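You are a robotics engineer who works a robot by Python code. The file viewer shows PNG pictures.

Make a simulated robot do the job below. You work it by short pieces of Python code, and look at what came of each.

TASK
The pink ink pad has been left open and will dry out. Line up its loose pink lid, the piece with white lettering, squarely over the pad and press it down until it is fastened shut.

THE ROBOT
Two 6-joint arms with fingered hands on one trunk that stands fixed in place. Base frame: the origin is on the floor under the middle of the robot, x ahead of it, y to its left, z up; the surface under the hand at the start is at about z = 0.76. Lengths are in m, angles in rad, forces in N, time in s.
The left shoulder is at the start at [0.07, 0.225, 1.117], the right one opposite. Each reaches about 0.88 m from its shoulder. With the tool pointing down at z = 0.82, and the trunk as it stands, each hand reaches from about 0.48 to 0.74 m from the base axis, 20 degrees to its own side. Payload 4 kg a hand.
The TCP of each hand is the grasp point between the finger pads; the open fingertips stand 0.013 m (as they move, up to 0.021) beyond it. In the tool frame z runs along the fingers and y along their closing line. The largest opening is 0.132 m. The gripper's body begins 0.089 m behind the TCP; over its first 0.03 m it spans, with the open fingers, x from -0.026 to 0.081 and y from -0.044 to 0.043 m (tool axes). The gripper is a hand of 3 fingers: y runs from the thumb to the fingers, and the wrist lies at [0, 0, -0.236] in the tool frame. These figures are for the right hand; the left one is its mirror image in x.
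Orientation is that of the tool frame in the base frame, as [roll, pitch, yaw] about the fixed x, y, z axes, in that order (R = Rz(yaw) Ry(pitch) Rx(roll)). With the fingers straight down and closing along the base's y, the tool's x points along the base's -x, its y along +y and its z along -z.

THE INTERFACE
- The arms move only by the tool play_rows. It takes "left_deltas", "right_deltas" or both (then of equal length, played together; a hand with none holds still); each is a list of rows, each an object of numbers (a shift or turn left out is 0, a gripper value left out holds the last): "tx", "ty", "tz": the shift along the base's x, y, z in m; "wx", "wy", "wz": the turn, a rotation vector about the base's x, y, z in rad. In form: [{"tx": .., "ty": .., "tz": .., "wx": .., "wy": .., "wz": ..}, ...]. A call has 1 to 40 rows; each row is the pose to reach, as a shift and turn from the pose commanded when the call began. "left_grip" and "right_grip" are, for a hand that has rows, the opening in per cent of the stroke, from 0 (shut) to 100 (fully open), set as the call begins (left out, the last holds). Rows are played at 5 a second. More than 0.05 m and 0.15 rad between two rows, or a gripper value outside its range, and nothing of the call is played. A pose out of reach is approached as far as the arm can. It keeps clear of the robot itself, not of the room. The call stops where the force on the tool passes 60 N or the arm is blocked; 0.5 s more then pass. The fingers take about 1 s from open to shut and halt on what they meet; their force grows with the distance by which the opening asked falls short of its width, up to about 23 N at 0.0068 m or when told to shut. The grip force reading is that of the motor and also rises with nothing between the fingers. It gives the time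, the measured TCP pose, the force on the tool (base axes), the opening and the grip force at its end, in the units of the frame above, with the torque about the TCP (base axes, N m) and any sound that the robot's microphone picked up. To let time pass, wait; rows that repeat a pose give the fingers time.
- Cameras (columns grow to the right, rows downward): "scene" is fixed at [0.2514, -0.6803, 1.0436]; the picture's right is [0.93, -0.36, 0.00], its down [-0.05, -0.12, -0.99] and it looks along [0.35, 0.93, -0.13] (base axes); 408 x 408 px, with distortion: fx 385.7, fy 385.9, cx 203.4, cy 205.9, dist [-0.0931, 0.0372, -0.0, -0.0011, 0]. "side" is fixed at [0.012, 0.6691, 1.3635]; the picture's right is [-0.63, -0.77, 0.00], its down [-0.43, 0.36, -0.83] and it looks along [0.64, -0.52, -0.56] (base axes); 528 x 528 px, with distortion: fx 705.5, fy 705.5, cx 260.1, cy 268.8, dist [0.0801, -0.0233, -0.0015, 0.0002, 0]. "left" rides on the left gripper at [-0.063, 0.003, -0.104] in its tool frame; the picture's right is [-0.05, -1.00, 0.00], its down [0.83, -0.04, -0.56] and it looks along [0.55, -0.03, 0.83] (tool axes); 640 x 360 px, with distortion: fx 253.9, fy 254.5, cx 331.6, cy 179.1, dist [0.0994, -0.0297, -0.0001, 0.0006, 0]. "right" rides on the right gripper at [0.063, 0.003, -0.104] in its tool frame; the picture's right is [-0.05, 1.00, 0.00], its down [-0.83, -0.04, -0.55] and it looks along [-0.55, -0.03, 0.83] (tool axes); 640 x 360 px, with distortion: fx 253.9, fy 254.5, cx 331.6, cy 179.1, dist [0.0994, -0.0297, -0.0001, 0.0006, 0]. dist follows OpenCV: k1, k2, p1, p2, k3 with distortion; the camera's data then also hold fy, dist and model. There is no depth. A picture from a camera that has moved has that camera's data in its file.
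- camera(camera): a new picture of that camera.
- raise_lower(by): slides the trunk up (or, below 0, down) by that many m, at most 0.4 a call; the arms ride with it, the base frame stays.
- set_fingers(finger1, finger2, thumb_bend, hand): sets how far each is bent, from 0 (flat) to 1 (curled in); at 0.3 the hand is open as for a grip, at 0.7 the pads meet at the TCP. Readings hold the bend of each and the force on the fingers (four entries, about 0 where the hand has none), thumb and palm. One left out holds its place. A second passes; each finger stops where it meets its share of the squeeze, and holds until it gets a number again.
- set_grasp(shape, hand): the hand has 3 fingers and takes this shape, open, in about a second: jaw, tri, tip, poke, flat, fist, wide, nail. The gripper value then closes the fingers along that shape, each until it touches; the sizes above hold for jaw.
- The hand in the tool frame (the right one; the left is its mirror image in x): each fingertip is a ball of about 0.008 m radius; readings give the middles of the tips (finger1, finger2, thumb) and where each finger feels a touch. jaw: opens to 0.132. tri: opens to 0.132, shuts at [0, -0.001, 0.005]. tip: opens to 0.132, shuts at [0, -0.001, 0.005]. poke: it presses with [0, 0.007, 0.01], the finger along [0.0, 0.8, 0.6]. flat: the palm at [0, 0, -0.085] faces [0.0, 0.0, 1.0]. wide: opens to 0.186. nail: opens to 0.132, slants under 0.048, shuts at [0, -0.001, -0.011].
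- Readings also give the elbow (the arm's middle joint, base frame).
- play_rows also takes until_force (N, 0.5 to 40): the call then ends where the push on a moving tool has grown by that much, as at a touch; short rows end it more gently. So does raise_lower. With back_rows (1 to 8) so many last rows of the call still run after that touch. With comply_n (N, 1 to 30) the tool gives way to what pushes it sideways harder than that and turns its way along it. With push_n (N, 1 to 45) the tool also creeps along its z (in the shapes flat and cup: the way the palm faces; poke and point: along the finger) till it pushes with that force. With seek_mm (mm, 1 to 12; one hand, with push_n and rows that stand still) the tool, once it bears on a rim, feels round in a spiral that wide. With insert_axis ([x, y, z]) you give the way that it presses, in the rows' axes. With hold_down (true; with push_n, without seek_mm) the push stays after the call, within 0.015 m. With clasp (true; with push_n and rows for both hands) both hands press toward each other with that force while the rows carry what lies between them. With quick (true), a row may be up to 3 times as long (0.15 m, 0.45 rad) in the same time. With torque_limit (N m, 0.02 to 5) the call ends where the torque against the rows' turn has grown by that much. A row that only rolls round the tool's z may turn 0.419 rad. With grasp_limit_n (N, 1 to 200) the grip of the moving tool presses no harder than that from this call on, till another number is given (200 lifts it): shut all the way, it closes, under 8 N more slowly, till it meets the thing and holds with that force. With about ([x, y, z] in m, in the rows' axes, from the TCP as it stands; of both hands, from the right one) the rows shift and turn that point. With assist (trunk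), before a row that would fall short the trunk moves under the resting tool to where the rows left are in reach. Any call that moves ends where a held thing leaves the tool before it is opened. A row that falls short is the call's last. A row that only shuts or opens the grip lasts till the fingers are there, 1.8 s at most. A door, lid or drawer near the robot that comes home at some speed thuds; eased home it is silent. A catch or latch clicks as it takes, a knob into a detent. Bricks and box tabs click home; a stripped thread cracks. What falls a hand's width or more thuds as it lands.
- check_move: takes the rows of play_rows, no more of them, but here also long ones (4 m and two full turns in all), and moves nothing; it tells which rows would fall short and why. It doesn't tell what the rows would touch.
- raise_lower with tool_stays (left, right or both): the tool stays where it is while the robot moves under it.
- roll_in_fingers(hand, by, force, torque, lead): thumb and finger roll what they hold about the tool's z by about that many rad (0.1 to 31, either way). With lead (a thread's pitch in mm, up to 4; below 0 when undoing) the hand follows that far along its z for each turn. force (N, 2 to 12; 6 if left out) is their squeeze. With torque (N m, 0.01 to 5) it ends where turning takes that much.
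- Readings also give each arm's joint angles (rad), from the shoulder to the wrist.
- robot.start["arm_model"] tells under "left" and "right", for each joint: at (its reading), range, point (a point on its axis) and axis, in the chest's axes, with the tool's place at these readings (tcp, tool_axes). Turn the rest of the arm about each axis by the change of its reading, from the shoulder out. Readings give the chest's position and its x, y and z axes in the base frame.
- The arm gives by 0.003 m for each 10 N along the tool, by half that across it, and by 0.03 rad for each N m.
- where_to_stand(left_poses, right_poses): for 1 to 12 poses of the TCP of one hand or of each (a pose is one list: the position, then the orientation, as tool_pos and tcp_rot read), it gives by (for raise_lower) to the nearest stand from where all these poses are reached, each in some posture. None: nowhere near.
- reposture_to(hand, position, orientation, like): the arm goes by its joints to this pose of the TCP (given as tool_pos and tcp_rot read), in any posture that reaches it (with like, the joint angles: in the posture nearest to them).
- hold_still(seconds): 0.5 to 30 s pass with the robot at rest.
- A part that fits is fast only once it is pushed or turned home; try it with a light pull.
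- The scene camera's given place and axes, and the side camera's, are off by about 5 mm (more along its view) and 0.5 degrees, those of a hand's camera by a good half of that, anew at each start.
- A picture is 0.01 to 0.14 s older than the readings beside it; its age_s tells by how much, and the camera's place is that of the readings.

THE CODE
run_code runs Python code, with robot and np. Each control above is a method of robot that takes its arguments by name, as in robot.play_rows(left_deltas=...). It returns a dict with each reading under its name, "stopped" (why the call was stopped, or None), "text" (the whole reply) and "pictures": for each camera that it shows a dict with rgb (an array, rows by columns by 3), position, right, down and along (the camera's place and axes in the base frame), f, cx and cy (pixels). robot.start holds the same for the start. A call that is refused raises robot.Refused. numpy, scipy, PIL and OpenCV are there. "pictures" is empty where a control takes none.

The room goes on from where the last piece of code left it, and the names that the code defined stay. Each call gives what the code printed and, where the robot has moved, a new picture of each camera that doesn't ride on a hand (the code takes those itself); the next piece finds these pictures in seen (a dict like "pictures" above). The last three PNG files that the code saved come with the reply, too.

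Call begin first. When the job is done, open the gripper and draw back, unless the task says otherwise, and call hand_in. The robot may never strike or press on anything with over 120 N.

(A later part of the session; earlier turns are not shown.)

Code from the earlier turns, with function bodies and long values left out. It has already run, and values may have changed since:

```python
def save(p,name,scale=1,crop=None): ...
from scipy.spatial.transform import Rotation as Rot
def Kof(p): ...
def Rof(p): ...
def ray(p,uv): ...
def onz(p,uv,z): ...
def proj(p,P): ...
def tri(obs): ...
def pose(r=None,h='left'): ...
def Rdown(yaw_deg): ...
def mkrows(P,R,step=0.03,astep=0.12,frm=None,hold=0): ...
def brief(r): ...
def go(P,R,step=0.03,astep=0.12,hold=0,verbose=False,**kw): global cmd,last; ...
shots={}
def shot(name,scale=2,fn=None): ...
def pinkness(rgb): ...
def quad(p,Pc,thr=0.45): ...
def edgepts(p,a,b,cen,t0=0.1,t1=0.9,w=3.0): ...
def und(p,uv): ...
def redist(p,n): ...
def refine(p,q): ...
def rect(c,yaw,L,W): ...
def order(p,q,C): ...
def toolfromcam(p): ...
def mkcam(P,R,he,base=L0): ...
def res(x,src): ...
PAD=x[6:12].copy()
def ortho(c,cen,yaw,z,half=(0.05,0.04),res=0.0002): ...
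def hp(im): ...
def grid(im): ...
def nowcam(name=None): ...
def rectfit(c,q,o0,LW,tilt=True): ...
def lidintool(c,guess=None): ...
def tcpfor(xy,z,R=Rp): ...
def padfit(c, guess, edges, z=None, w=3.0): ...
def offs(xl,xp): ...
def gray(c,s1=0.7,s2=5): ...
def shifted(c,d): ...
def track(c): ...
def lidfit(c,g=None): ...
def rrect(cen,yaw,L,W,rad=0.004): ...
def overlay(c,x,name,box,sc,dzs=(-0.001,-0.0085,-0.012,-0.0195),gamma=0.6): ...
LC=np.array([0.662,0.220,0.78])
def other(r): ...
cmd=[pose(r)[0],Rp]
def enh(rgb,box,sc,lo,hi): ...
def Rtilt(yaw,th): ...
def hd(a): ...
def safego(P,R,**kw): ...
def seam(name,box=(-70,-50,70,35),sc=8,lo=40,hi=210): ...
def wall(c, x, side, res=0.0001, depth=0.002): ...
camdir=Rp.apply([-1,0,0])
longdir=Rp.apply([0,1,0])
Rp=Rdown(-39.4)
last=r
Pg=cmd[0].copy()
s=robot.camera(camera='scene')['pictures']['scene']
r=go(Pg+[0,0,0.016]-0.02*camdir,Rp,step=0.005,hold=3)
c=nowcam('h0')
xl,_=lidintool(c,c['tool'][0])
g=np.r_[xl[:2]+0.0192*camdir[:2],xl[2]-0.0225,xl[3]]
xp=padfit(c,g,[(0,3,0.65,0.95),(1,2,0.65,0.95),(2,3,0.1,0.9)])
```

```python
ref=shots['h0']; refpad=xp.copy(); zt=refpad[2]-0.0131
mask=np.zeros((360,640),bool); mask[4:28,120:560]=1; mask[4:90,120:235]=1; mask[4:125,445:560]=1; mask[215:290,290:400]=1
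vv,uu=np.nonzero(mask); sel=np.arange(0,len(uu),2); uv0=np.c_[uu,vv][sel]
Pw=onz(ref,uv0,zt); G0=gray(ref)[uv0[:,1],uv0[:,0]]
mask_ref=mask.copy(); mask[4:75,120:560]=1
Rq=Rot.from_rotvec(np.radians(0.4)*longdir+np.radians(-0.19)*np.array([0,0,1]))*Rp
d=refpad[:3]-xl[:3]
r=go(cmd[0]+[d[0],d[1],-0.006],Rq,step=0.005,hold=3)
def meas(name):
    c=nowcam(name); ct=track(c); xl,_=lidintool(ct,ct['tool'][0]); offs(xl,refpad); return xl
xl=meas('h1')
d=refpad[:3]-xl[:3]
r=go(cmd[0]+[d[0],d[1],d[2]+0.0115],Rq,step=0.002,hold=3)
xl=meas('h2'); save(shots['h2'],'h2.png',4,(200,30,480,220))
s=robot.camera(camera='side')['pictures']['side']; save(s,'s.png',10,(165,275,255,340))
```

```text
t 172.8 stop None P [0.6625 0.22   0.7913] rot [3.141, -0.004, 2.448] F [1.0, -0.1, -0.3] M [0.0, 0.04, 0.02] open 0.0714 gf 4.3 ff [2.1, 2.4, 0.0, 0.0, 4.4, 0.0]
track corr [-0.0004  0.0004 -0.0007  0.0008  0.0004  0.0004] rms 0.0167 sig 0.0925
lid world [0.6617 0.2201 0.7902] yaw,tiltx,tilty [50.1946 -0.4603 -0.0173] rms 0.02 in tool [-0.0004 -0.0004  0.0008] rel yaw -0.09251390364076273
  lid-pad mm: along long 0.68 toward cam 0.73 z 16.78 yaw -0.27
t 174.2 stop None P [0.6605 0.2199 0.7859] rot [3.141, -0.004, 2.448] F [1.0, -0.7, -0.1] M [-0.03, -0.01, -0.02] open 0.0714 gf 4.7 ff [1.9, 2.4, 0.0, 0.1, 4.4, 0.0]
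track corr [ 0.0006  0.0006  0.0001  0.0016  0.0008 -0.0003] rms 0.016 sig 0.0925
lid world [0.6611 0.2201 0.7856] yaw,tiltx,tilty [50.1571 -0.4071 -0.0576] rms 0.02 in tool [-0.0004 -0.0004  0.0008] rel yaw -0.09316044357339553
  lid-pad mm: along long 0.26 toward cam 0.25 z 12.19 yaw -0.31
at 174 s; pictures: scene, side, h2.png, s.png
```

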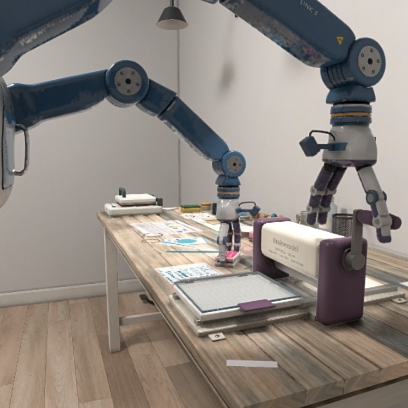

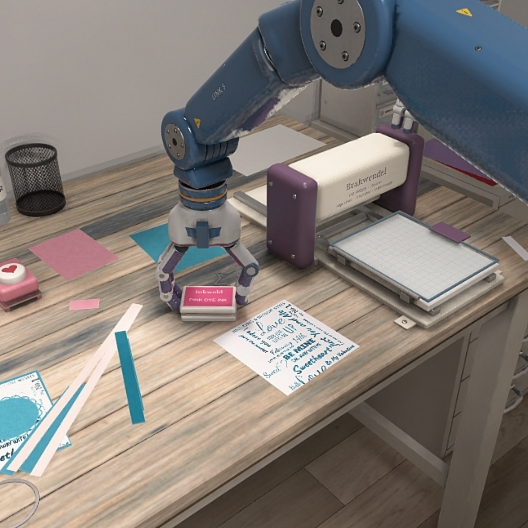

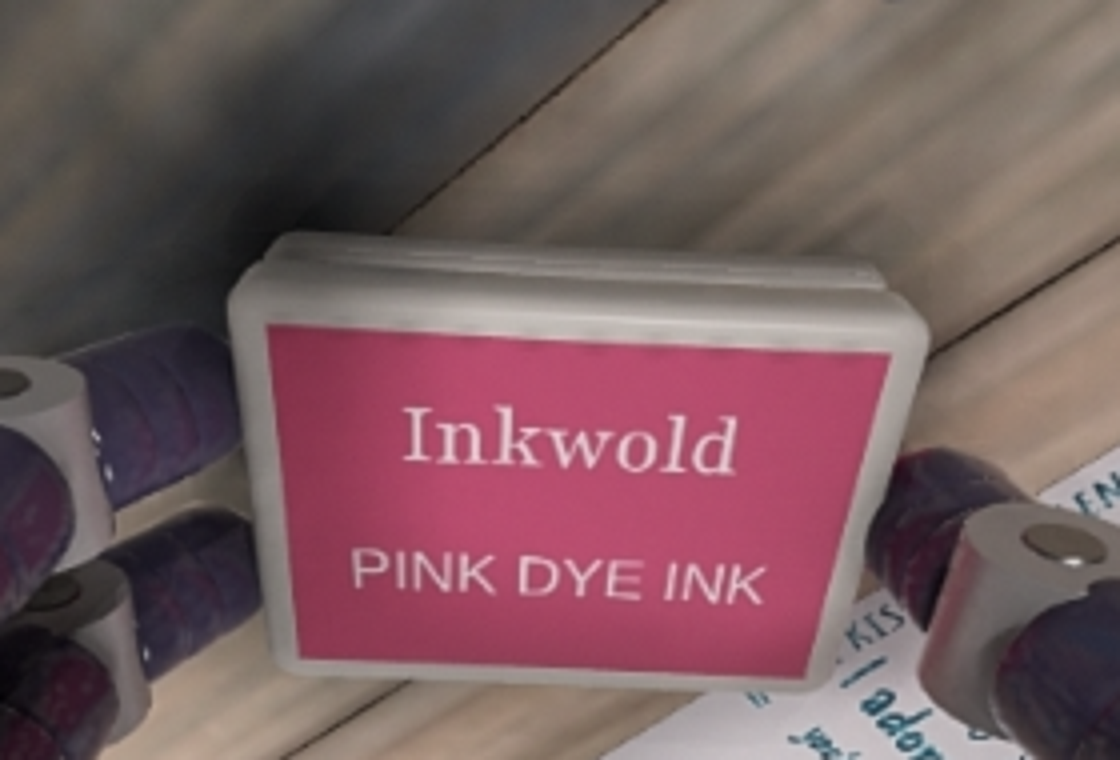

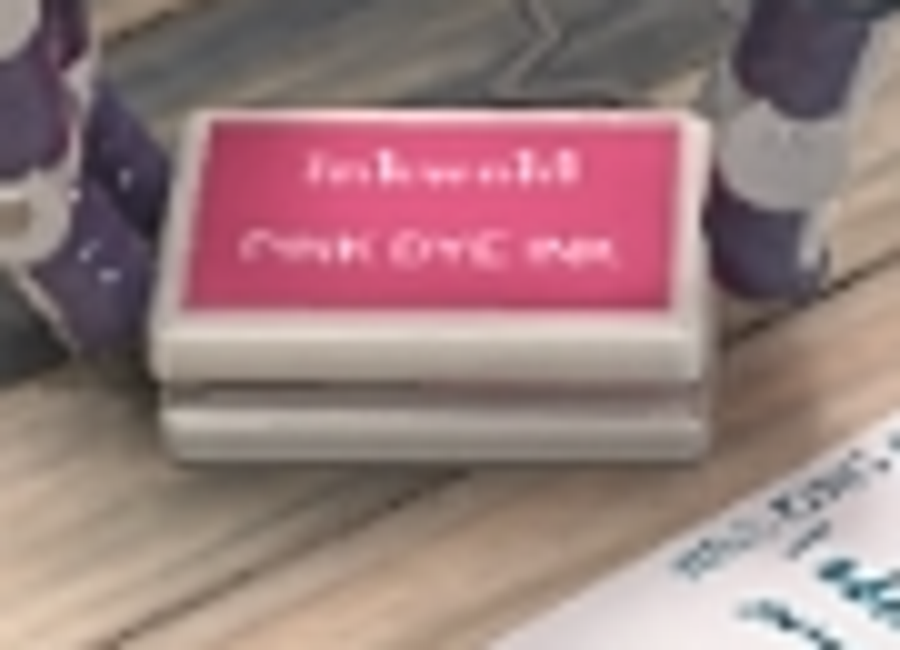

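```python
Rq=Rot.from_rotvec([0,0,np.radians(0.12)])*Rq
r=go(cmd[0]-0.0003*longdir-0.0003*camdir+[0,0,-0.0025],Rq,step=0.001,hold=3)
xl=meas('h3')
d=refpad[:3]-xl[:3]
r=go(cmd[0]+[0.7*d[0],0.7*d[1],-0.001],Rq,step=0.001,hold=2)
xl=meas('h4')
r=go(cmd[0]+[0,0,-0.007],Rq,step=0.0005,until_force=2.5); other(r); print(r.get('left_touch'))
xl=meas('h5'); save(shots['h5'],'h5.png',4,(200,30,480,220))
s=robot.camera(camera='side')['pictures']['side']; save(s,'s.png',10,(165,280,255,340))
```

```text
t 175.4 stop None P [0.659  0.2206 0.7828] rot [3.141, -0.004, 2.448] F [-0.2, 0.5, -0.2] M [-0.01, 0.02, -0.03] open 0.0714 gf 4.8 ff [2.0, 2.4, 0.1, 0.0, 4.5, 0.1]
track corr [ 0.0007 -0.0003  0.0002  0.001  -0.0005  0.0007] rms 0.0157 sig 0.0925
lid world [0.6597 0.2193 0.7823] yaw,tiltx,tilty [50.1907 -0.4411 -0.0383] rms 0.02 in tool [-0.0004 -0.0004  0.0008] rel yaw -0.09368952201656587
  lid-pad mm: along long -1.21 toward cam -0.27 z 8.93 yaw -0.27
t 176.3 stop None P [0.661  0.2178 0.7829] rot [3.141, -0.004, 2.448] F [-0.2, 0.6, -0.4] M [0.03, -0.02, 0.01] open 0.0714 gf 4.6 ff [1.9, 2.4, 0.0, 0.1, 4.4, 0.0]
track corr [-0.0004  0.0007 -0.0002  0.0013 -0.0009  0.0008] rms 0.0154 sig 0.0925
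lid world [0.6605 0.219  0.7819] yaw,tiltx,tilty [50.155  -0.4558 -0.1181] rms 0.03 in tool [-0.0004 -0.0004  0.0008] rel yaw -0.10265686251702902
  lid-pad mm: along long -0.91 toward cam 0.53 z 8.52 yaw -0.31
STOPPED: stopped in row 9 (left hand): the force on the tool changed by as much as was asked; the commanded pose now lies on the row's line, as far along as the tool got
t 178.6 stop stopped in row 9 (left hand): the force on the tool changed by as much as was asked; the commanded pose now lies on the row's line, as far along as the tool got P [0.6613 0.219  0.7796] rot [3.141, -0.004, 2.448] F [0.3, 0.0, 1.8] M [0.01, 0.01, 0.01] open 0.0714 gf 4.4 ff [2.0, 2.4, 0.0, 0.0, 4.3, 0.0]
["stopped in row 9 (left hand): the force on the tool changed by as much as was asked; the commanded pose now lies on the row's line, as far along as the tool got"]
[[-0.0106, 0.0372, 0.0043], [0.0124, 0.0369, 0.0053], [0.0003, -0.037, 0.0036]]
track corr [-0.0001  0.0012  0.      0.0039 -0.0012 -0.0009] rms 0.0162 sig 0.0925
lid world [0.6611 0.2197 0.7803] yaw,tiltx,tilty [50.1888 -0.1375  0.0315] rms 0.03 in tool [-0.0005 -0.0004  0.0003] rel yaw -0.05852220328637191
  lid-pad mm: along long -0.04 toward cam 0.49 z 6.92 yaw -0.27
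at 179 s; pictures: scene, side, h5.png, s.png
```

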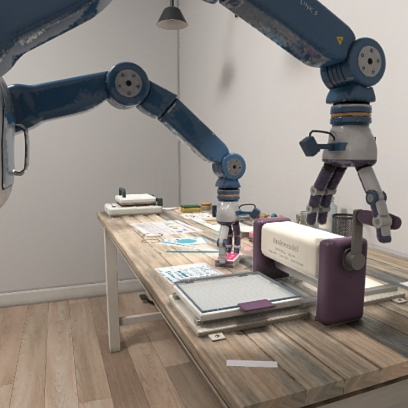

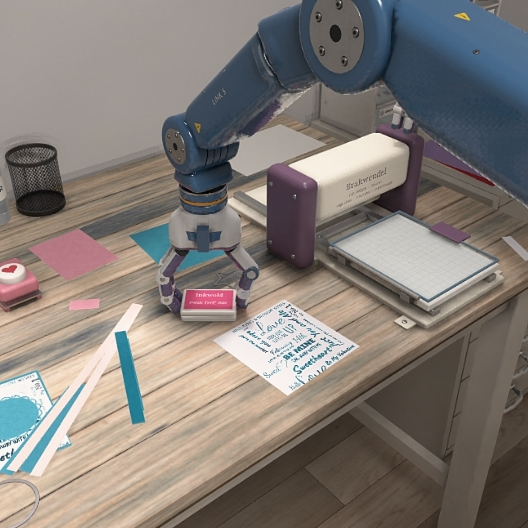

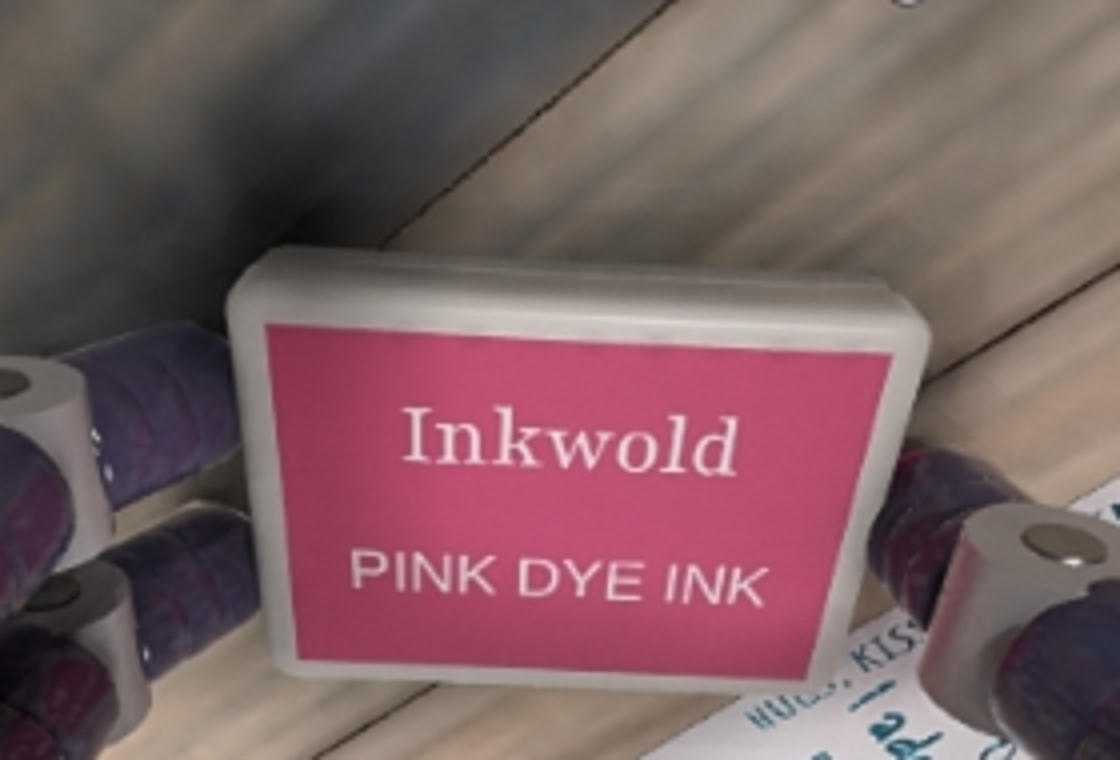

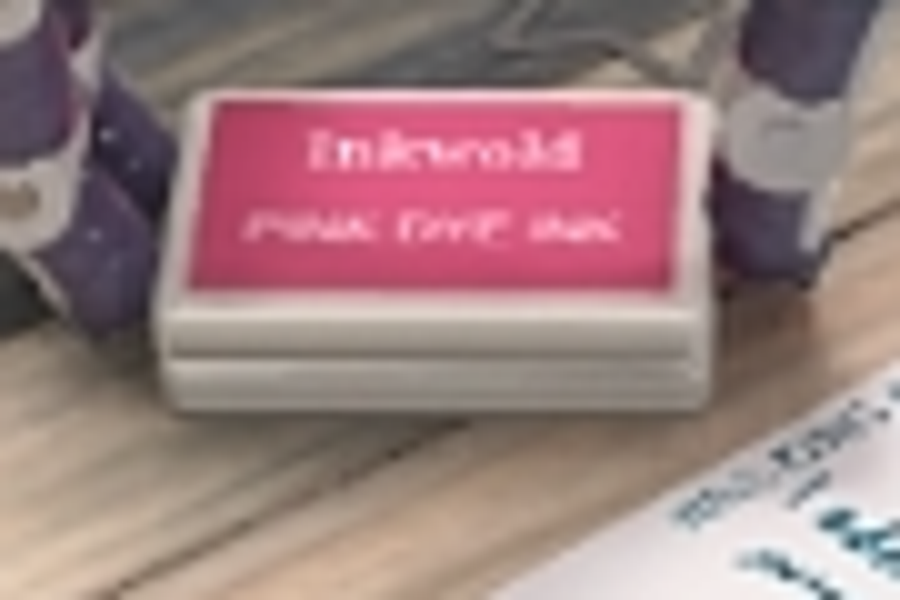

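```python
def rel(rows,**kw):
    global last
    r=robot.play_rows(left_deltas=[dict(zip(['tx','ty','tz'],map(float,x))) for x in rows],**kw); last=r; return r
for k in range(5):
    d=refpad[:3]-xl[:3]
    if np.linalg.norm(d[:2])<0.00025: break
    rel([(0,0,0.0012),(0,0,0.0025),(d[0],d[1],0.0025),(d[0],d[1],0.0025)])
    r=rel([(0,0,-0.0005*i) for i in range(1,15)],until_force=2.0); brief(r)
    xl=meas('i%d'%k)
cmd=[pose(last)[0],Rq]
s=robot.camera(camera='side')['pictures']['side']; save(s,'s.png',10,(165,280,255,340))
```

```text
t 181.6 stop stopped in row 8 (left hand): the force on the tool changed by as much as was asked; the commanded pose now lies on the row's line, as far along as the tool got P [0.6604 0.2197 0.7805] rot [3.141, -0.004, 2.448] F [0.2, -0.5, 2.0] M [-0.04, -0.02, 0.0] open 0.0714 gf 4.4 ff [2.1, 2.5, 0.0, 0.0, 4.4, 0.0]
track corr [-0.0006  0.0006 -0.0006  0.0012 -0.0012  0.0003] rms 0.016 sig 0.0925
lid world [0.6601 0.2202 0.7803] yaw,tiltx,tilty [50.1853 -0.1542  0.0204] rms 0.03 in tool [-0.0005 -0.0004  0.0003] rel yaw -0.08133527911992586
  lid-pad mm: along long -0.31 toward cam -0.49 z 6.93 yaw -0.28
t 184.8 stop stopped in row 9 (left hand): the force on the tool changed by as much as was asked; the commanded pose now lies on the row's line, as far along as the tool got P [0.6618 0.2205 0.7801] rot [3.141, -0.004, 2.448] F [0.8, -0.6, 1.1] M [0.0, -0.02, 0.02] open 0.0714 gf 4.3 ff [2.0, 2.3, 0.0, 0.0, 4.5, 0.1]
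track corr [-0.0004 -0.0003 -0.0001  0.0009 -0.0009  0.0004] rms 0.0165 sig 0.0925
lid world [0.6614 0.2201 0.7803] yaw,tiltx,tilty [50.2165 -0.1572  0.0393] rms 0.04 in tool [-0.0005 -0.0004  0.0003] rel yaw -0.05386289301686989
  lid-pad mm: along long 0.43 toward cam 0.55 z 6.92 yaw -0.25
t 187.8 stop stopped in row 8 (left hand): the force on the tool changed by as much as was asked; the commanded pose now lies on the row's line, as far along as the tool got P [0.661  0.2192 0.7797] rot [3.141, -0.004, 2.448] F [0.7, 0.9, 0.4] M [-0.03, 0.02, -0.01] open 0.0714 gf 4.7 ff [2.0, 2.5, 0.0, 0.0, 4.3, 0.0]
track corr [-0.0005  0.0009  0.0004  0.0024 -0.0022  0.0006] rms 0.0163 sig 0.0925
lid world [0.6604 0.2199 0.7803] yaw,tiltx,tilty [50.23   -0.2038 -0.0159] rms 0.04 in tool [-0.0005 -0.0004  0.0001] rel yaw -0.04701784091453841
  lid-pad mm: along long -0.29 toward cam -0.14 z 6.97 yaw -0.23
t 190.8 stop stopped in row 8 (left hand): the force on the tool changed by as much as was asked; the commanded pose now lies on the row's line, as far along as the tool got P [0.6601 0.2199 0.7803] rot [3.141, -0.004, 2.448] F [0.1, -0.5, 1.1] M [-0.01, -0.04, 0.0] open 0.0714 gf 4.5 ff [2.0, 2.4, 0.0, 0.0, 4.5, 0.0]
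track corr [-0.0001  0.0005  0.      0.0028 -0.0018  0.0003] rms 0.0163 sig 0.0925
lid world [0.6603 0.2199 0.7803] yaw,tiltx,tilty [50.2549 -0.1634  0.0613] rms 0.04 in tool [-0.0005 -0.0004 -0.    ] rel yaw -0.004698867309802194
  lid-pad mm: along long -0.43 toward cam -0.17 z 6.93 yaw -0.21
t 193.8 stop stopped in row 9 (left hand): the force on the tool changed by as much as was asked; the commanded pose now lies on the row's line, as far along as the tool got P [0.6599 0.2201 0.7798] rot [3.141, -0.004, 2.448] F [0.2, 0.2, 1.7] M [0.0, -0.05, -0.02] open 0.0713 gf 4.7 ff [2.1, 2.4, 0.0, 0.0, 4.3, 0.0]
track corr [ 0.0002  0.0011  0.0004  0.0004 -0.0018  0.0011] rms 0.0161 sig 0.0925
lid world [0.6604 0.2205 0.7803] yaw,tiltx,tilty [50.2901 -0.1921  0.0551] rms 0.03 in tool [-0.0005 -0.0004 -0.    ] rel yaw -0.023736475258346667
  lid-pad mm: along long 0.18 toward cam -0.52 z 6.96 yaw -0.17
at 194 s; pictures: scene, side, s.png
```

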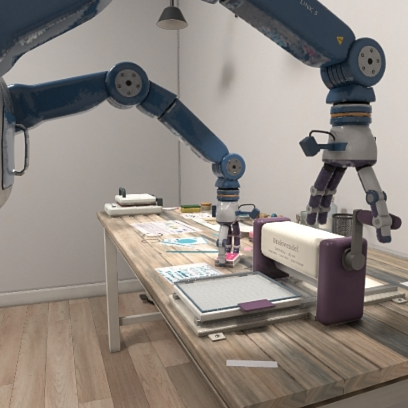

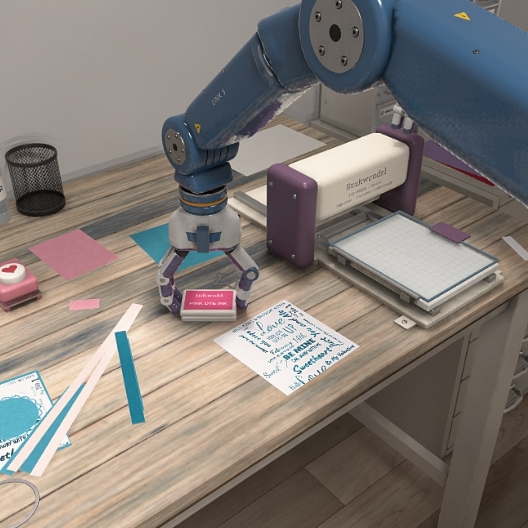

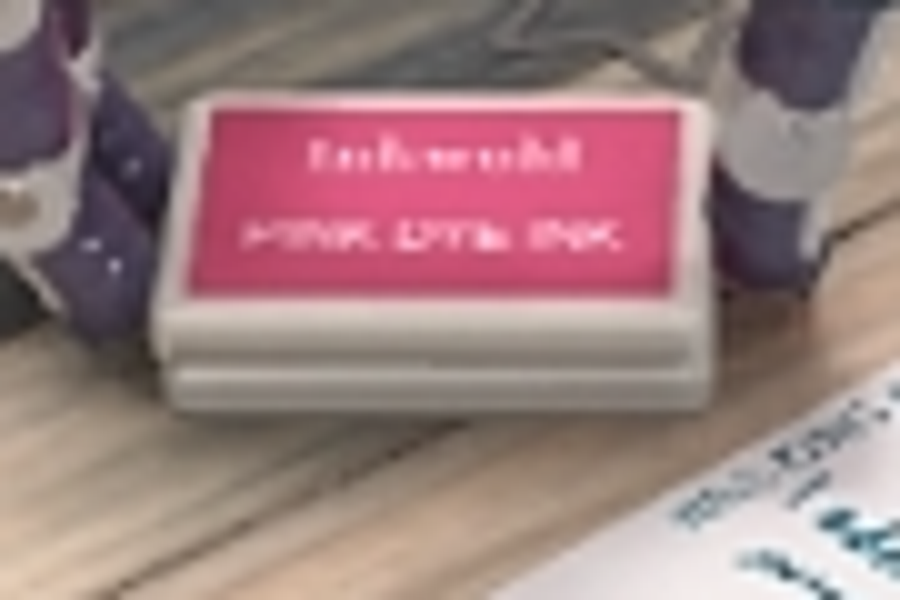

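```python
for k in range(4):
    d=refpad[:3]-xl[:3]
    if np.linalg.norm(d[:2])<0.00038: break
    d*=0.6
    rel([(0,0,0.0012),(0,0,0.0025),(d[0],d[1],0.0025),(d[0],d[1],0.0025)])
    r=rel([(0,0,-0.0005*i) for i in range(1,15)],until_force=2.0); brief(r)
    xl=meas('j%d'%k)
cmd=[pose(last)[0],Rq]
r=go(cmd[0],Rq,hold=4,left_grip=66)
xl=meas('k0')
r=go(cmd[0]+[0,0,0.02],Rq,step=0.005,hold=2)
xl_before=None
c=nowcam('k1'); ct=track(c); xl_before=lidfit(ct,refpad[:3]+[0,0,0.007]); offs(xl_before,refpad); save(c,'k1.png',4,(200,30,480,220))
off=xl_before[:3]-ct['tool'][0]; print(off)
s=robot.camera(camera='side')['pictures']['side']; save(s,'s.png',10,(165,280,255,340))
Pk=cmd[0].copy()
r=go(cmd[0]+[0,0,0.025],Rq,step=0.01)
r=go(cmd[0],Rq,hold=4,left_grip=0)
for k in range(6):
    r=robot.hold_still(seconds=2); last=r
    if r['left_opening']<0.001 and r['left_gripper_force']>20: break
r=robot.hold_still(seconds=1.5); last=r; brief(r); print(r['left_fingertips'])
```

```text
t 196.6 stop stopped in row 7 (left hand): the force on the tool changed by as much as was asked; the commanded pose now lies on the row's line, as far along as the tool got P [0.6615 0.2194 0.7805] rot [3.141, -0.004, 2.448] F [0.0, 0.8, 0.8] M [0.02, -0.03, 0.01] open 0.0713 gf 4.6 ff [1.9, 2.5, 0.0, 0.0, 4.3, 0.0]
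track corr [-0.0002  0.0005 -0.0003  0.0027 -0.0007 -0.0001] rms 0.0168 sig 0.0925
lid world [0.6615 0.2199 0.7803] yaw,tiltx,tilty [50.2437 -0.173   0.0105] rms 0.04 in tool [-0.0005 -0.0004 -0.    ] rel yaw -0.006659173758416907
  lid-pad mm: along long 0.41 toward cam 0.73 z 6.92 yaw -0.22
t 199.9 stop stopped in row 9 (left hand): the force on the tool changed by as much as was asked; the commanded pose now lies on the row's line, as far along as the tool got P [0.6606 0.2174 0.7798] rot [3.141, -0.004, 2.448] F [-0.3, -0.1, 1.9] M [0.04, 0.0, 0.02] open 0.0713 gf 4.0 ff [2.0, 2.4, 0.0, 0.0, 4.3, 0.1]
track corr [-0.0002  0.0021 -0.0002  0.0026 -0.0009 -0.0007] rms 0.0162 sig 0.0925
lid world [0.6609 0.2195 0.7803] yaw,tiltx,tilty [50.2416 -0.1552  0.011 ] rms 0.03 in tool [-0.0005 -0.0004 -0.0001] rel yaw -0.0064019415191691915
  lid-pad mm: along long -0.3 toward cam 0.49 z 6.94 yaw -0.22
t 203.1 stop stopped in row 9 (left hand): the force on the tool changed by as much as was asked; the commanded pose now lies on the row's line, as far along as the tool got P [0.6604 0.2201 0.7786] rot [3.141, -0.004, 2.448] F [0.5, -0.5, 1.0] M [-0.02, -0.04, -0.01] open 0.0714 gf 4.5 ff [2.0, 2.4, 0.0, 0.0, 4.4, 0.0]
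track corr [-0.0003  0.0007  0.0008  0.0021  0.0004 -0.0003] rms 0.0164 sig 0.0925
lid world [0.6604 0.2202 0.7803] yaw,tiltx,tilty [50.2385 -0.1209  0.0339] rms 0.02 in tool [-0.0005 -0.0004 -0.0001] rel yaw -0.006292535008736591
  lid-pad mm: along long -0.11 toward cam -0.33 z 6.89 yaw -0.22
t 205.1 stop None P [0.66   0.2198 0.7795] rot [3.141, -0.004, 2.448] F [-0.2, 0.3, 0.7] M [0.01, -0.03, -0.01] open 0.0842 gf 0.0 ff [0.0, 0.0, 0.1, 0.0, 0.0, 0.1]
track corr [-0.0001  0.0009  0.0001  0.0018  0.0002  0.    ] rms 0.0162 sig 0.0925
lid world [0.6604 0.2203 0.7803] yaw,tiltx,tilty [50.2321 -0.2119 -0.0829] rms 0.02 in tool [-0.0004 -0.0004 -0.0007] rel yaw -0.03258737951962859
  lid-pad mm: along long -0.01 toward cam -0.42 z 6.98 yaw -0.23
t 206.5 stop None P [0.6603 0.2212 0.7999] rot [3.141, -0.004, 2.448] F [-0.2, -0.3, -0.8] M [0.0, -0.01, 0.03] open 0.0842 gf 0.1 ff [0.0, 0.0, 0.0, 0.0, 0.1, 0.1]
track corr [ 0.      0.0002 -0.0001 -0.0008 -0.0001  0.0011] rms 0.0198 sig 0.0925
lid world [0.6604 0.2205 0.7803] yaw,tiltx,tilty [50.1937 -0.2104 -0.2655] rms 0.04
  lid-pad mm: along long 0.08 toward cam -0.51 z 6.89 yaw -0.27
[-0.0002 -0.0009 -0.0196]
t 207.6 stop None P [0.6604 0.2206 0.8267] rot [3.141, -0.002, 2.448] F [0.1, 0.7, -0.3] M [0.0, 0.04, -0.01] open 0.0842 gf 0.0 ff [0.0, 0.0, 0.1, 0.1, 0.0, 0.0]
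t 211.9 stop None P [0.6609 0.2205 0.8263] rot [3.141, -0.004, 2.448] F [-0.1, 0.3, -0.4] M [-0.01, 0.02, 0.01] open 0.0 gf 23.0 ff [0.0, 0.0, 0.0, 0.1, 0.0, 0.0]
t 216.2 stop None P [0.6609 0.2205 0.8264] rot [3.141, -0.004, 2.448] F [0.5, -0.3, -0.6] M [0.0, 0.01, 0.01] open 0.0 gf 23.2 ff [0.1, 0.0, 0.1, 0.1, 0.0, 0.0]
[[-0.0122, 0.0033, 0.005], [0.0128, 0.003, 0.0053], [-0.0004, -0.0022, 0.0034]]
at 216 s; pictures: scene, side, k1.png, s.png
```

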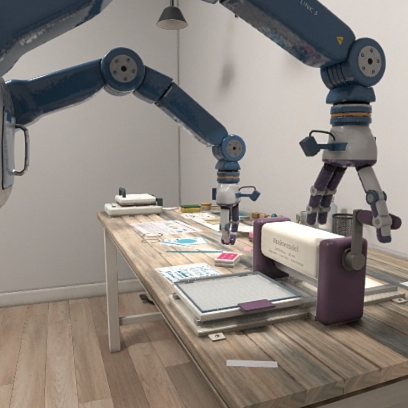

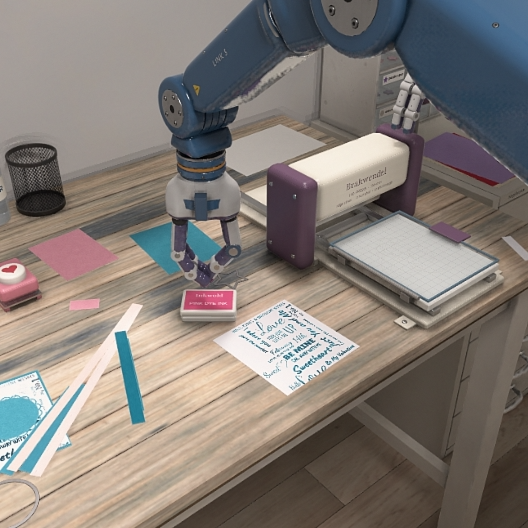

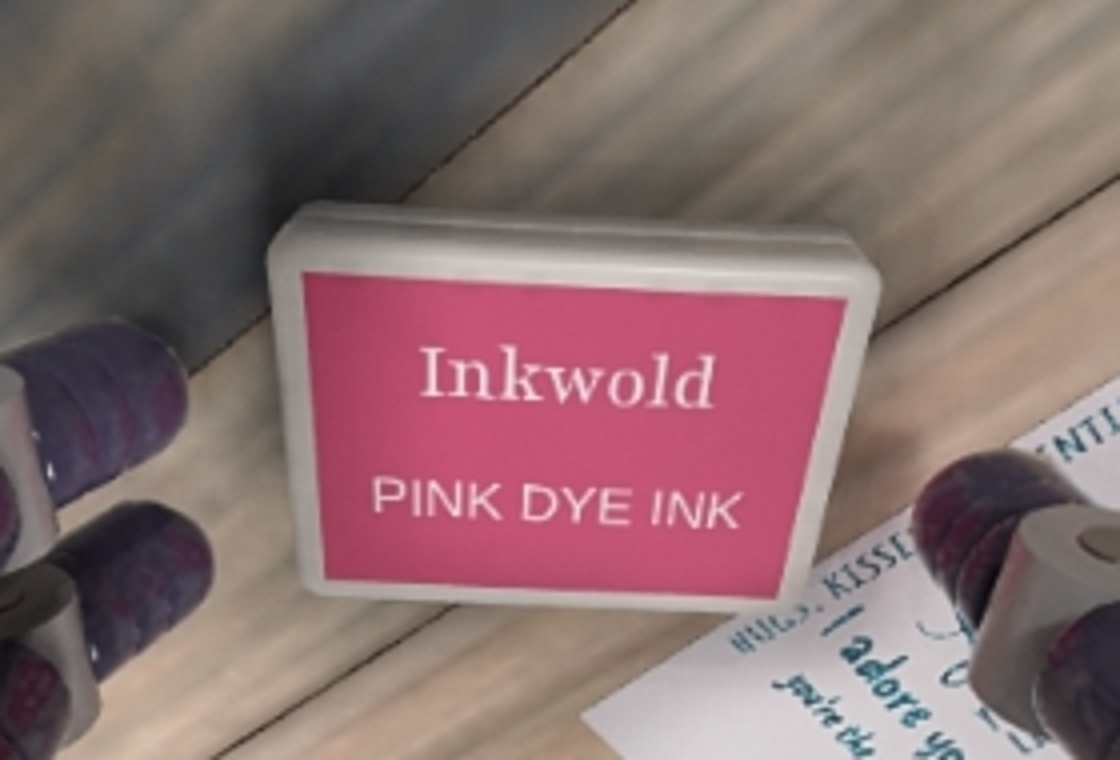

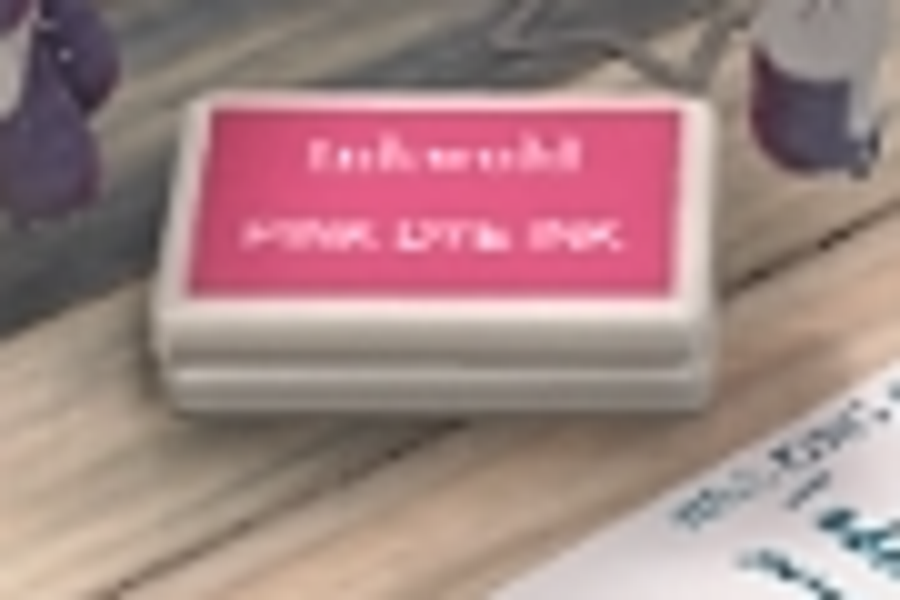

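```python
Pc=Pk+np.r_[off[:2],0]-0.001*longdir
r=go(np.r_[Pc[:2],0.80],Rq,step=0.008,hold=2)
r=go(np.r_[Pc[:2],0.787],Rq,step=0.001,until_force=3); other(r)
for F in (10,20,30):
    r=robot.play_rows(left_deltas=[{'tz':0.0}]*8,push_n=F); last=r; brief(r); print(r.get('left_mean force'),r['left_fingertips']); other(r)
s=robot.camera(camera='side')['pictures']['side']; save(s,'s.png',10,(165,280,255,340))
r=rel([(0,0,z) for z in (0.003,0.006,0.009,0.012,0.02,0.03,0.038,0.038)]); brief(r); other(r)
cmd=[pose(r)[0],Rq]
r=go(cmd[0],Rq,hold=5,left_grip=66)
r=go(np.r_[cmd[0][:2],0.80],Rq,step=0.006,hold=3)
c=nowcam('m0'); ct=track(c); xl=lidfit(ct,refpad[:3]+[0,0,0.007]); offs(xl,refpad); save(c,'m0.png',4,(200,30,480,220))
P,R=ct['tool']; print(R.inv().apply(xl[:3]-P))
s=robot.camera(camera='side')['pictures']['side']; save(s,'s2.png',10,(165,280,255,340))
```

```text
t 219.6 stop None P [0.6591 0.2184 0.8007] rot [3.141, -0.004, 2.448] F [0.2, 0.2, -0.8] M [0.01, 0.02, -0.01] open 0.0 gf 23.0 ff [0.1, 0.0, 0.0, 0.0, 0.0, 0.0]
STOPPED: stopped in row 11 (left hand): the force on the tool changed by as much as was asked; the commanded pose now lies on the row's line, as far along as the tool got
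t 222.7 stop stopped in row 11 (left hand): the force on the tool changed by as much as was asked; the commanded pose now lies on the row's line, as far along as the tool got P [0.6591 0.219  0.794 ] rot [3.141, -0.002, 2.448] F [0.3, -0.4, 0.9] M [0.0, 0.01, 0.02] open 0.0 gf 22.9 ff [0.0, 0.1, 0.1, 0.1, 0.1, 0.0]
["stopped in row 11 (left hand): the force on the tool changed by as much as was asked; the commanded pose now lies on the row's line, as far along as the tool got"]
t 224.8 stop None P [0.6593 0.2191 0.7936] rot [3.138, -0.002, 2.448] F [0.1, 1.4, 10.0] M [0.01, 0.02, -0.04] open 0.0 gf 22.7 ff [0.0, 0.1, 0.0, 0.1, 0.0, 0.0]
[0.48, 0.62, 8.48] [[-0.013, 0.0027, 0.0037], [0.0122, 0.0022, 0.0035], [-0.0004, -0.0022, 0.0034]]
[]
t 226.6 stop None P [0.6597 0.219  0.7926] rot [3.134, 0.001, 2.447] F [0.4, 3.1, 20.0] M [0.09, 0.02, 0.01] open 0.0 gf 23.2 ff [0.1, 0.0, 0.1, 0.0, 0.0, 0.1]
[0.09, 1.91, 17.92] [[-0.0128, 0.002, 0.0029], [0.0122, 0.0003, 0.0031], [-0.0006, -0.0011, 0.001]]
[]
t 228.3 stop None P [0.6598 0.219  0.7923] rot [3.132, 0.002, 2.448] F [0.0, 6.1, 30.2] M [0.06, 0.12, -0.02] open 0.0 gf 22.4 ff [0.0, 0.1, 0.0, 0.0, 0.0, 0.0]
[-1.25, 3.38, 28.3] [[-0.0128, 0.002, 0.0029], [0.0122, 0.0003, 0.0031], [0.0, 0.0002, 0.001]]
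[]
t 230.0 stop None P [0.6612 0.2187 0.8137] rot [-3.142, -0.001, 2.45] F [1.1, -1.4, 0.1] M [0.02, 0.0, -0.01] open 0.0 gf 22.8 ff [0.1, 0.1, 0.1, 0.0, 0.0, 0.0]
[]
t 232.2 stop None P [0.6611 0.2189 0.8142] rot [-3.142, -0.003, 2.45] F [-0.1, -0.1, 0.5] M [0.01, -0.01, 0.01] open 0.0852 gf 0.0 ff [0.0, 0.1, 0.1, 0.0, 0.1, 0.0]
t 233.5 stop None P [0.6602 0.2191 0.8009] rot [-3.142, -0.003, 2.45] F [0.1, -0.6, 0.0] M [-0.01, -0.01, 0.04] open 0.0852 gf 0.0 ff [0.0, 0.0, 0.0, 0.0, 0.1, 0.0]
track corr [ 0.0001  0.0011 -0.      0.0004  0.0004 -0.0007] rms 0.0199 sig 0.0925
lid world [0.6587 0.2203 0.7803] yaw,tiltx,tilty [50.3907 -0.1741 -0.2214] rms 0.05
  lid-pad mm: along long -1.1 toward cam -1.68 z 6.89 yaw -0.07
[ 0.0011 -0.0005  0.0204]
at 234 s; pictures: scene, side, s.png, m0.png, s2.png
```

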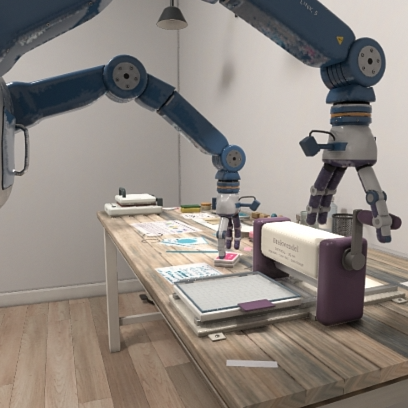

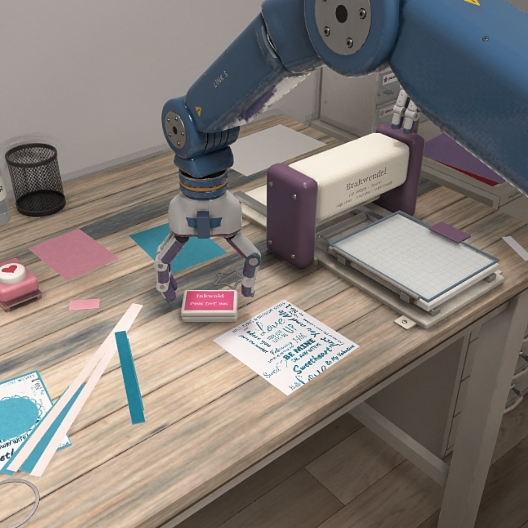

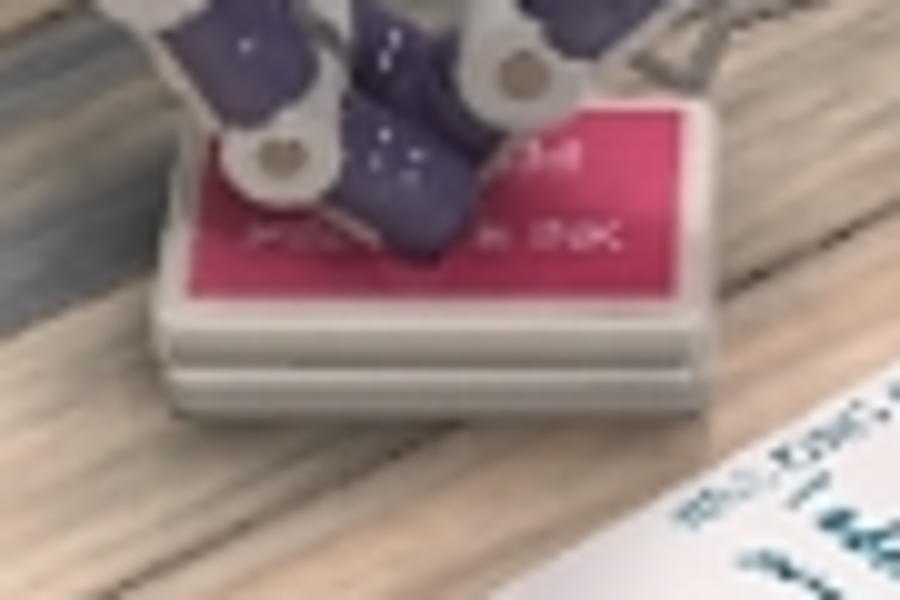

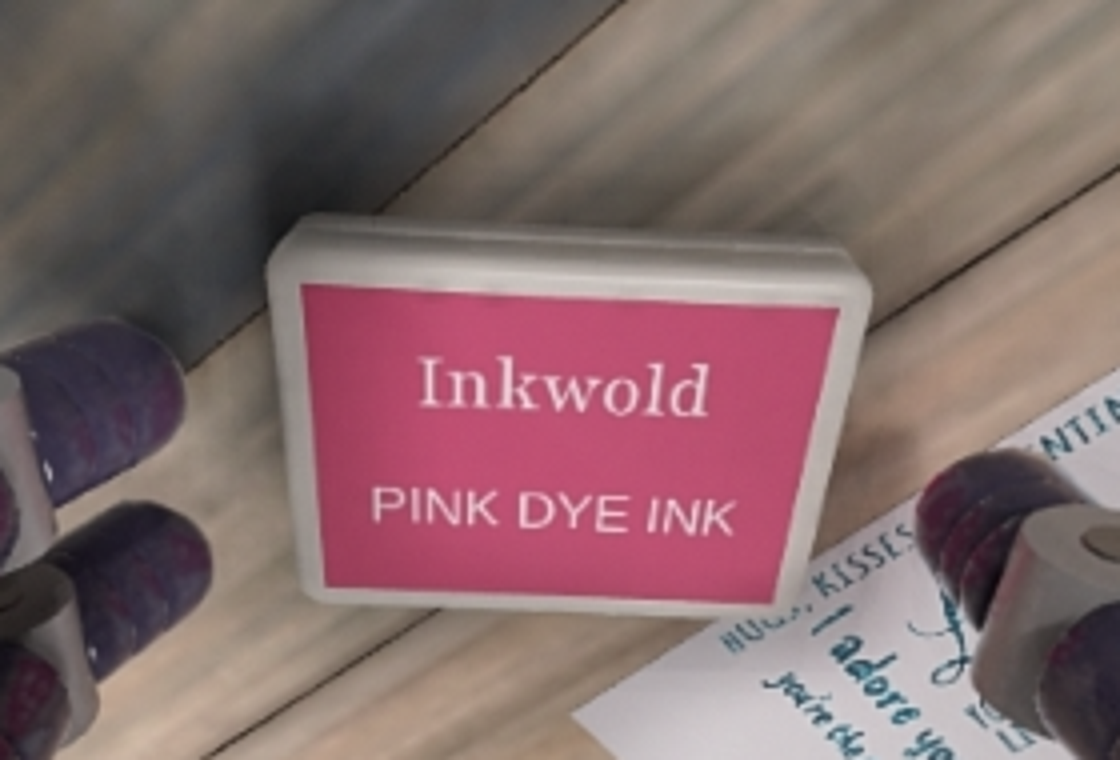

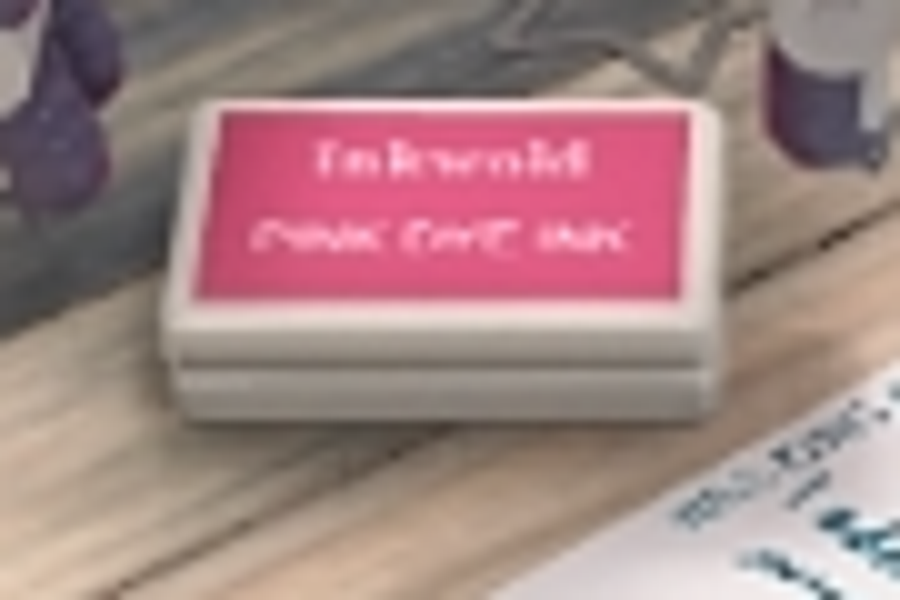

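```python
r=go(cmd[0]-0.0011*camdir+[0,0,-0.0186],Rq,step=0.005,hold=3)
c=nowcam('n0'); xl,_=lidintool(c,LC); P,R=c['tool']; lt=R.inv().apply(xl[:3]-P)
if abs(lt[2]-0.0018)>0.001:
    r=go(cmd[0]+[0,0,-(lt[2]-0.0018)],Rq,hold=3); c=nowcam('n0'); xl,_=lidintool(c,LC)
r=go(cmd[0],Rq,hold=3,left_grip=59)
r=go(cmd[0],Rq,hold=5,left_grip=53); print(r['left_fingertips'],r.get('left_touch'))
c=nowcam('n1'); lidintool(c,LC)
Pg=cmd[0].copy()
r=go(Pg+[0,0,0.007],Rq,step=0.001,hold=8); print(r.get('left_mean force'),r.get('left_touch')); other(r)
c=nowcam('n2'); save(c,'n2.png',4,(200,30,480,220)); xl,_=lidintool(c,LC+[0,0,0.006])
s=robot.camera(camera='side')['pictures']['side']; save(s,'s.png',10,(165,275,255,340))
s=robot.camera(camera='scene')['pictures']['scene']; save(s,'sc.png',14,(195,230,265,280))
```

```text
t 235.0 stop None P [0.6596 0.2213 0.7814] rot [-3.142, -0.003, 2.45] F [0.3, 0.3, -0.3] M [0.0, 0.01, 0.01] open 0.0852 gf 0.0 ff [0.1, 0.0, 0.1, 0.0, 0.1, 0.0]
lid world [0.6591 0.22   0.7808] yaw,tiltx,tilty [50.5211 -0.229   0.0854] rms 0.04 in tool [-0.0001 -0.0012  0.0012] rel yaw 0.14945908944076783
t 236.4 stop None P [0.6597 0.2212 0.7815] rot [-3.142, -0.003, 2.45] F [-0.1, 0.2, 1.0] M [-0.01, 0.02, -0.01] open 0.0726 gf 0.5 ff [0.4, 0.8, 0.0, 0.0, 1.1, 0.0]
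t 238.2 stop None P [0.6597 0.2212 0.7815] rot [-3.142, -0.003, 2.45] F [0.0, 0.0, 1.3] M [-0.04, 0.0, -0.01] open 0.0716 gf 4.5 ff [2.1, 2.2, 0.1, 0.0, 4.6, 0.0]
[[-0.0119, 0.0446, 0.0053], [0.0123, 0.0453, 0.0049], [0.0003, -0.0441, 0.004]] [[-0.0116, 0.0384, 0.0048], [0.0107, 0.0376, 0.005], [0.0002, -0.0371, 0.0045]]
lid world [0.6606 0.2216 0.7807] yaw,tiltx,tilty [50.5868 -0.1689  0.1257] rms 0.03 in tool [-0.      0.001   0.0014] rel yaw 0.218274688707629
t 241.5 stop None P [0.659  0.2204 0.7885] rot [-3.142, -0.003, 2.45] F [-0.4, 0.1, -0.2] M [0.01, 0.02, 0.01] open 0.0717 gf 4.7 ff [2.1, 2.3, 0.0, 0.1, 4.4, 0.0]
[-0.15, -0.02, -0.35] [[-0.0116, 0.0383, 0.0055], [0.0107, 0.0384, 0.0037], [0.0001, -0.0371, 0.0046]]
[]
lid world [0.6597 0.2205 0.7873] yaw,tiltx,tilty [50.5371  0.2078 -0.307 ] rms 0.03 in tool [-0.0001  0.0009  0.0016] rel yaw 0.18866472934685294
at 242 s; pictures: scene, side, n2.png, s.png, sc.png
```

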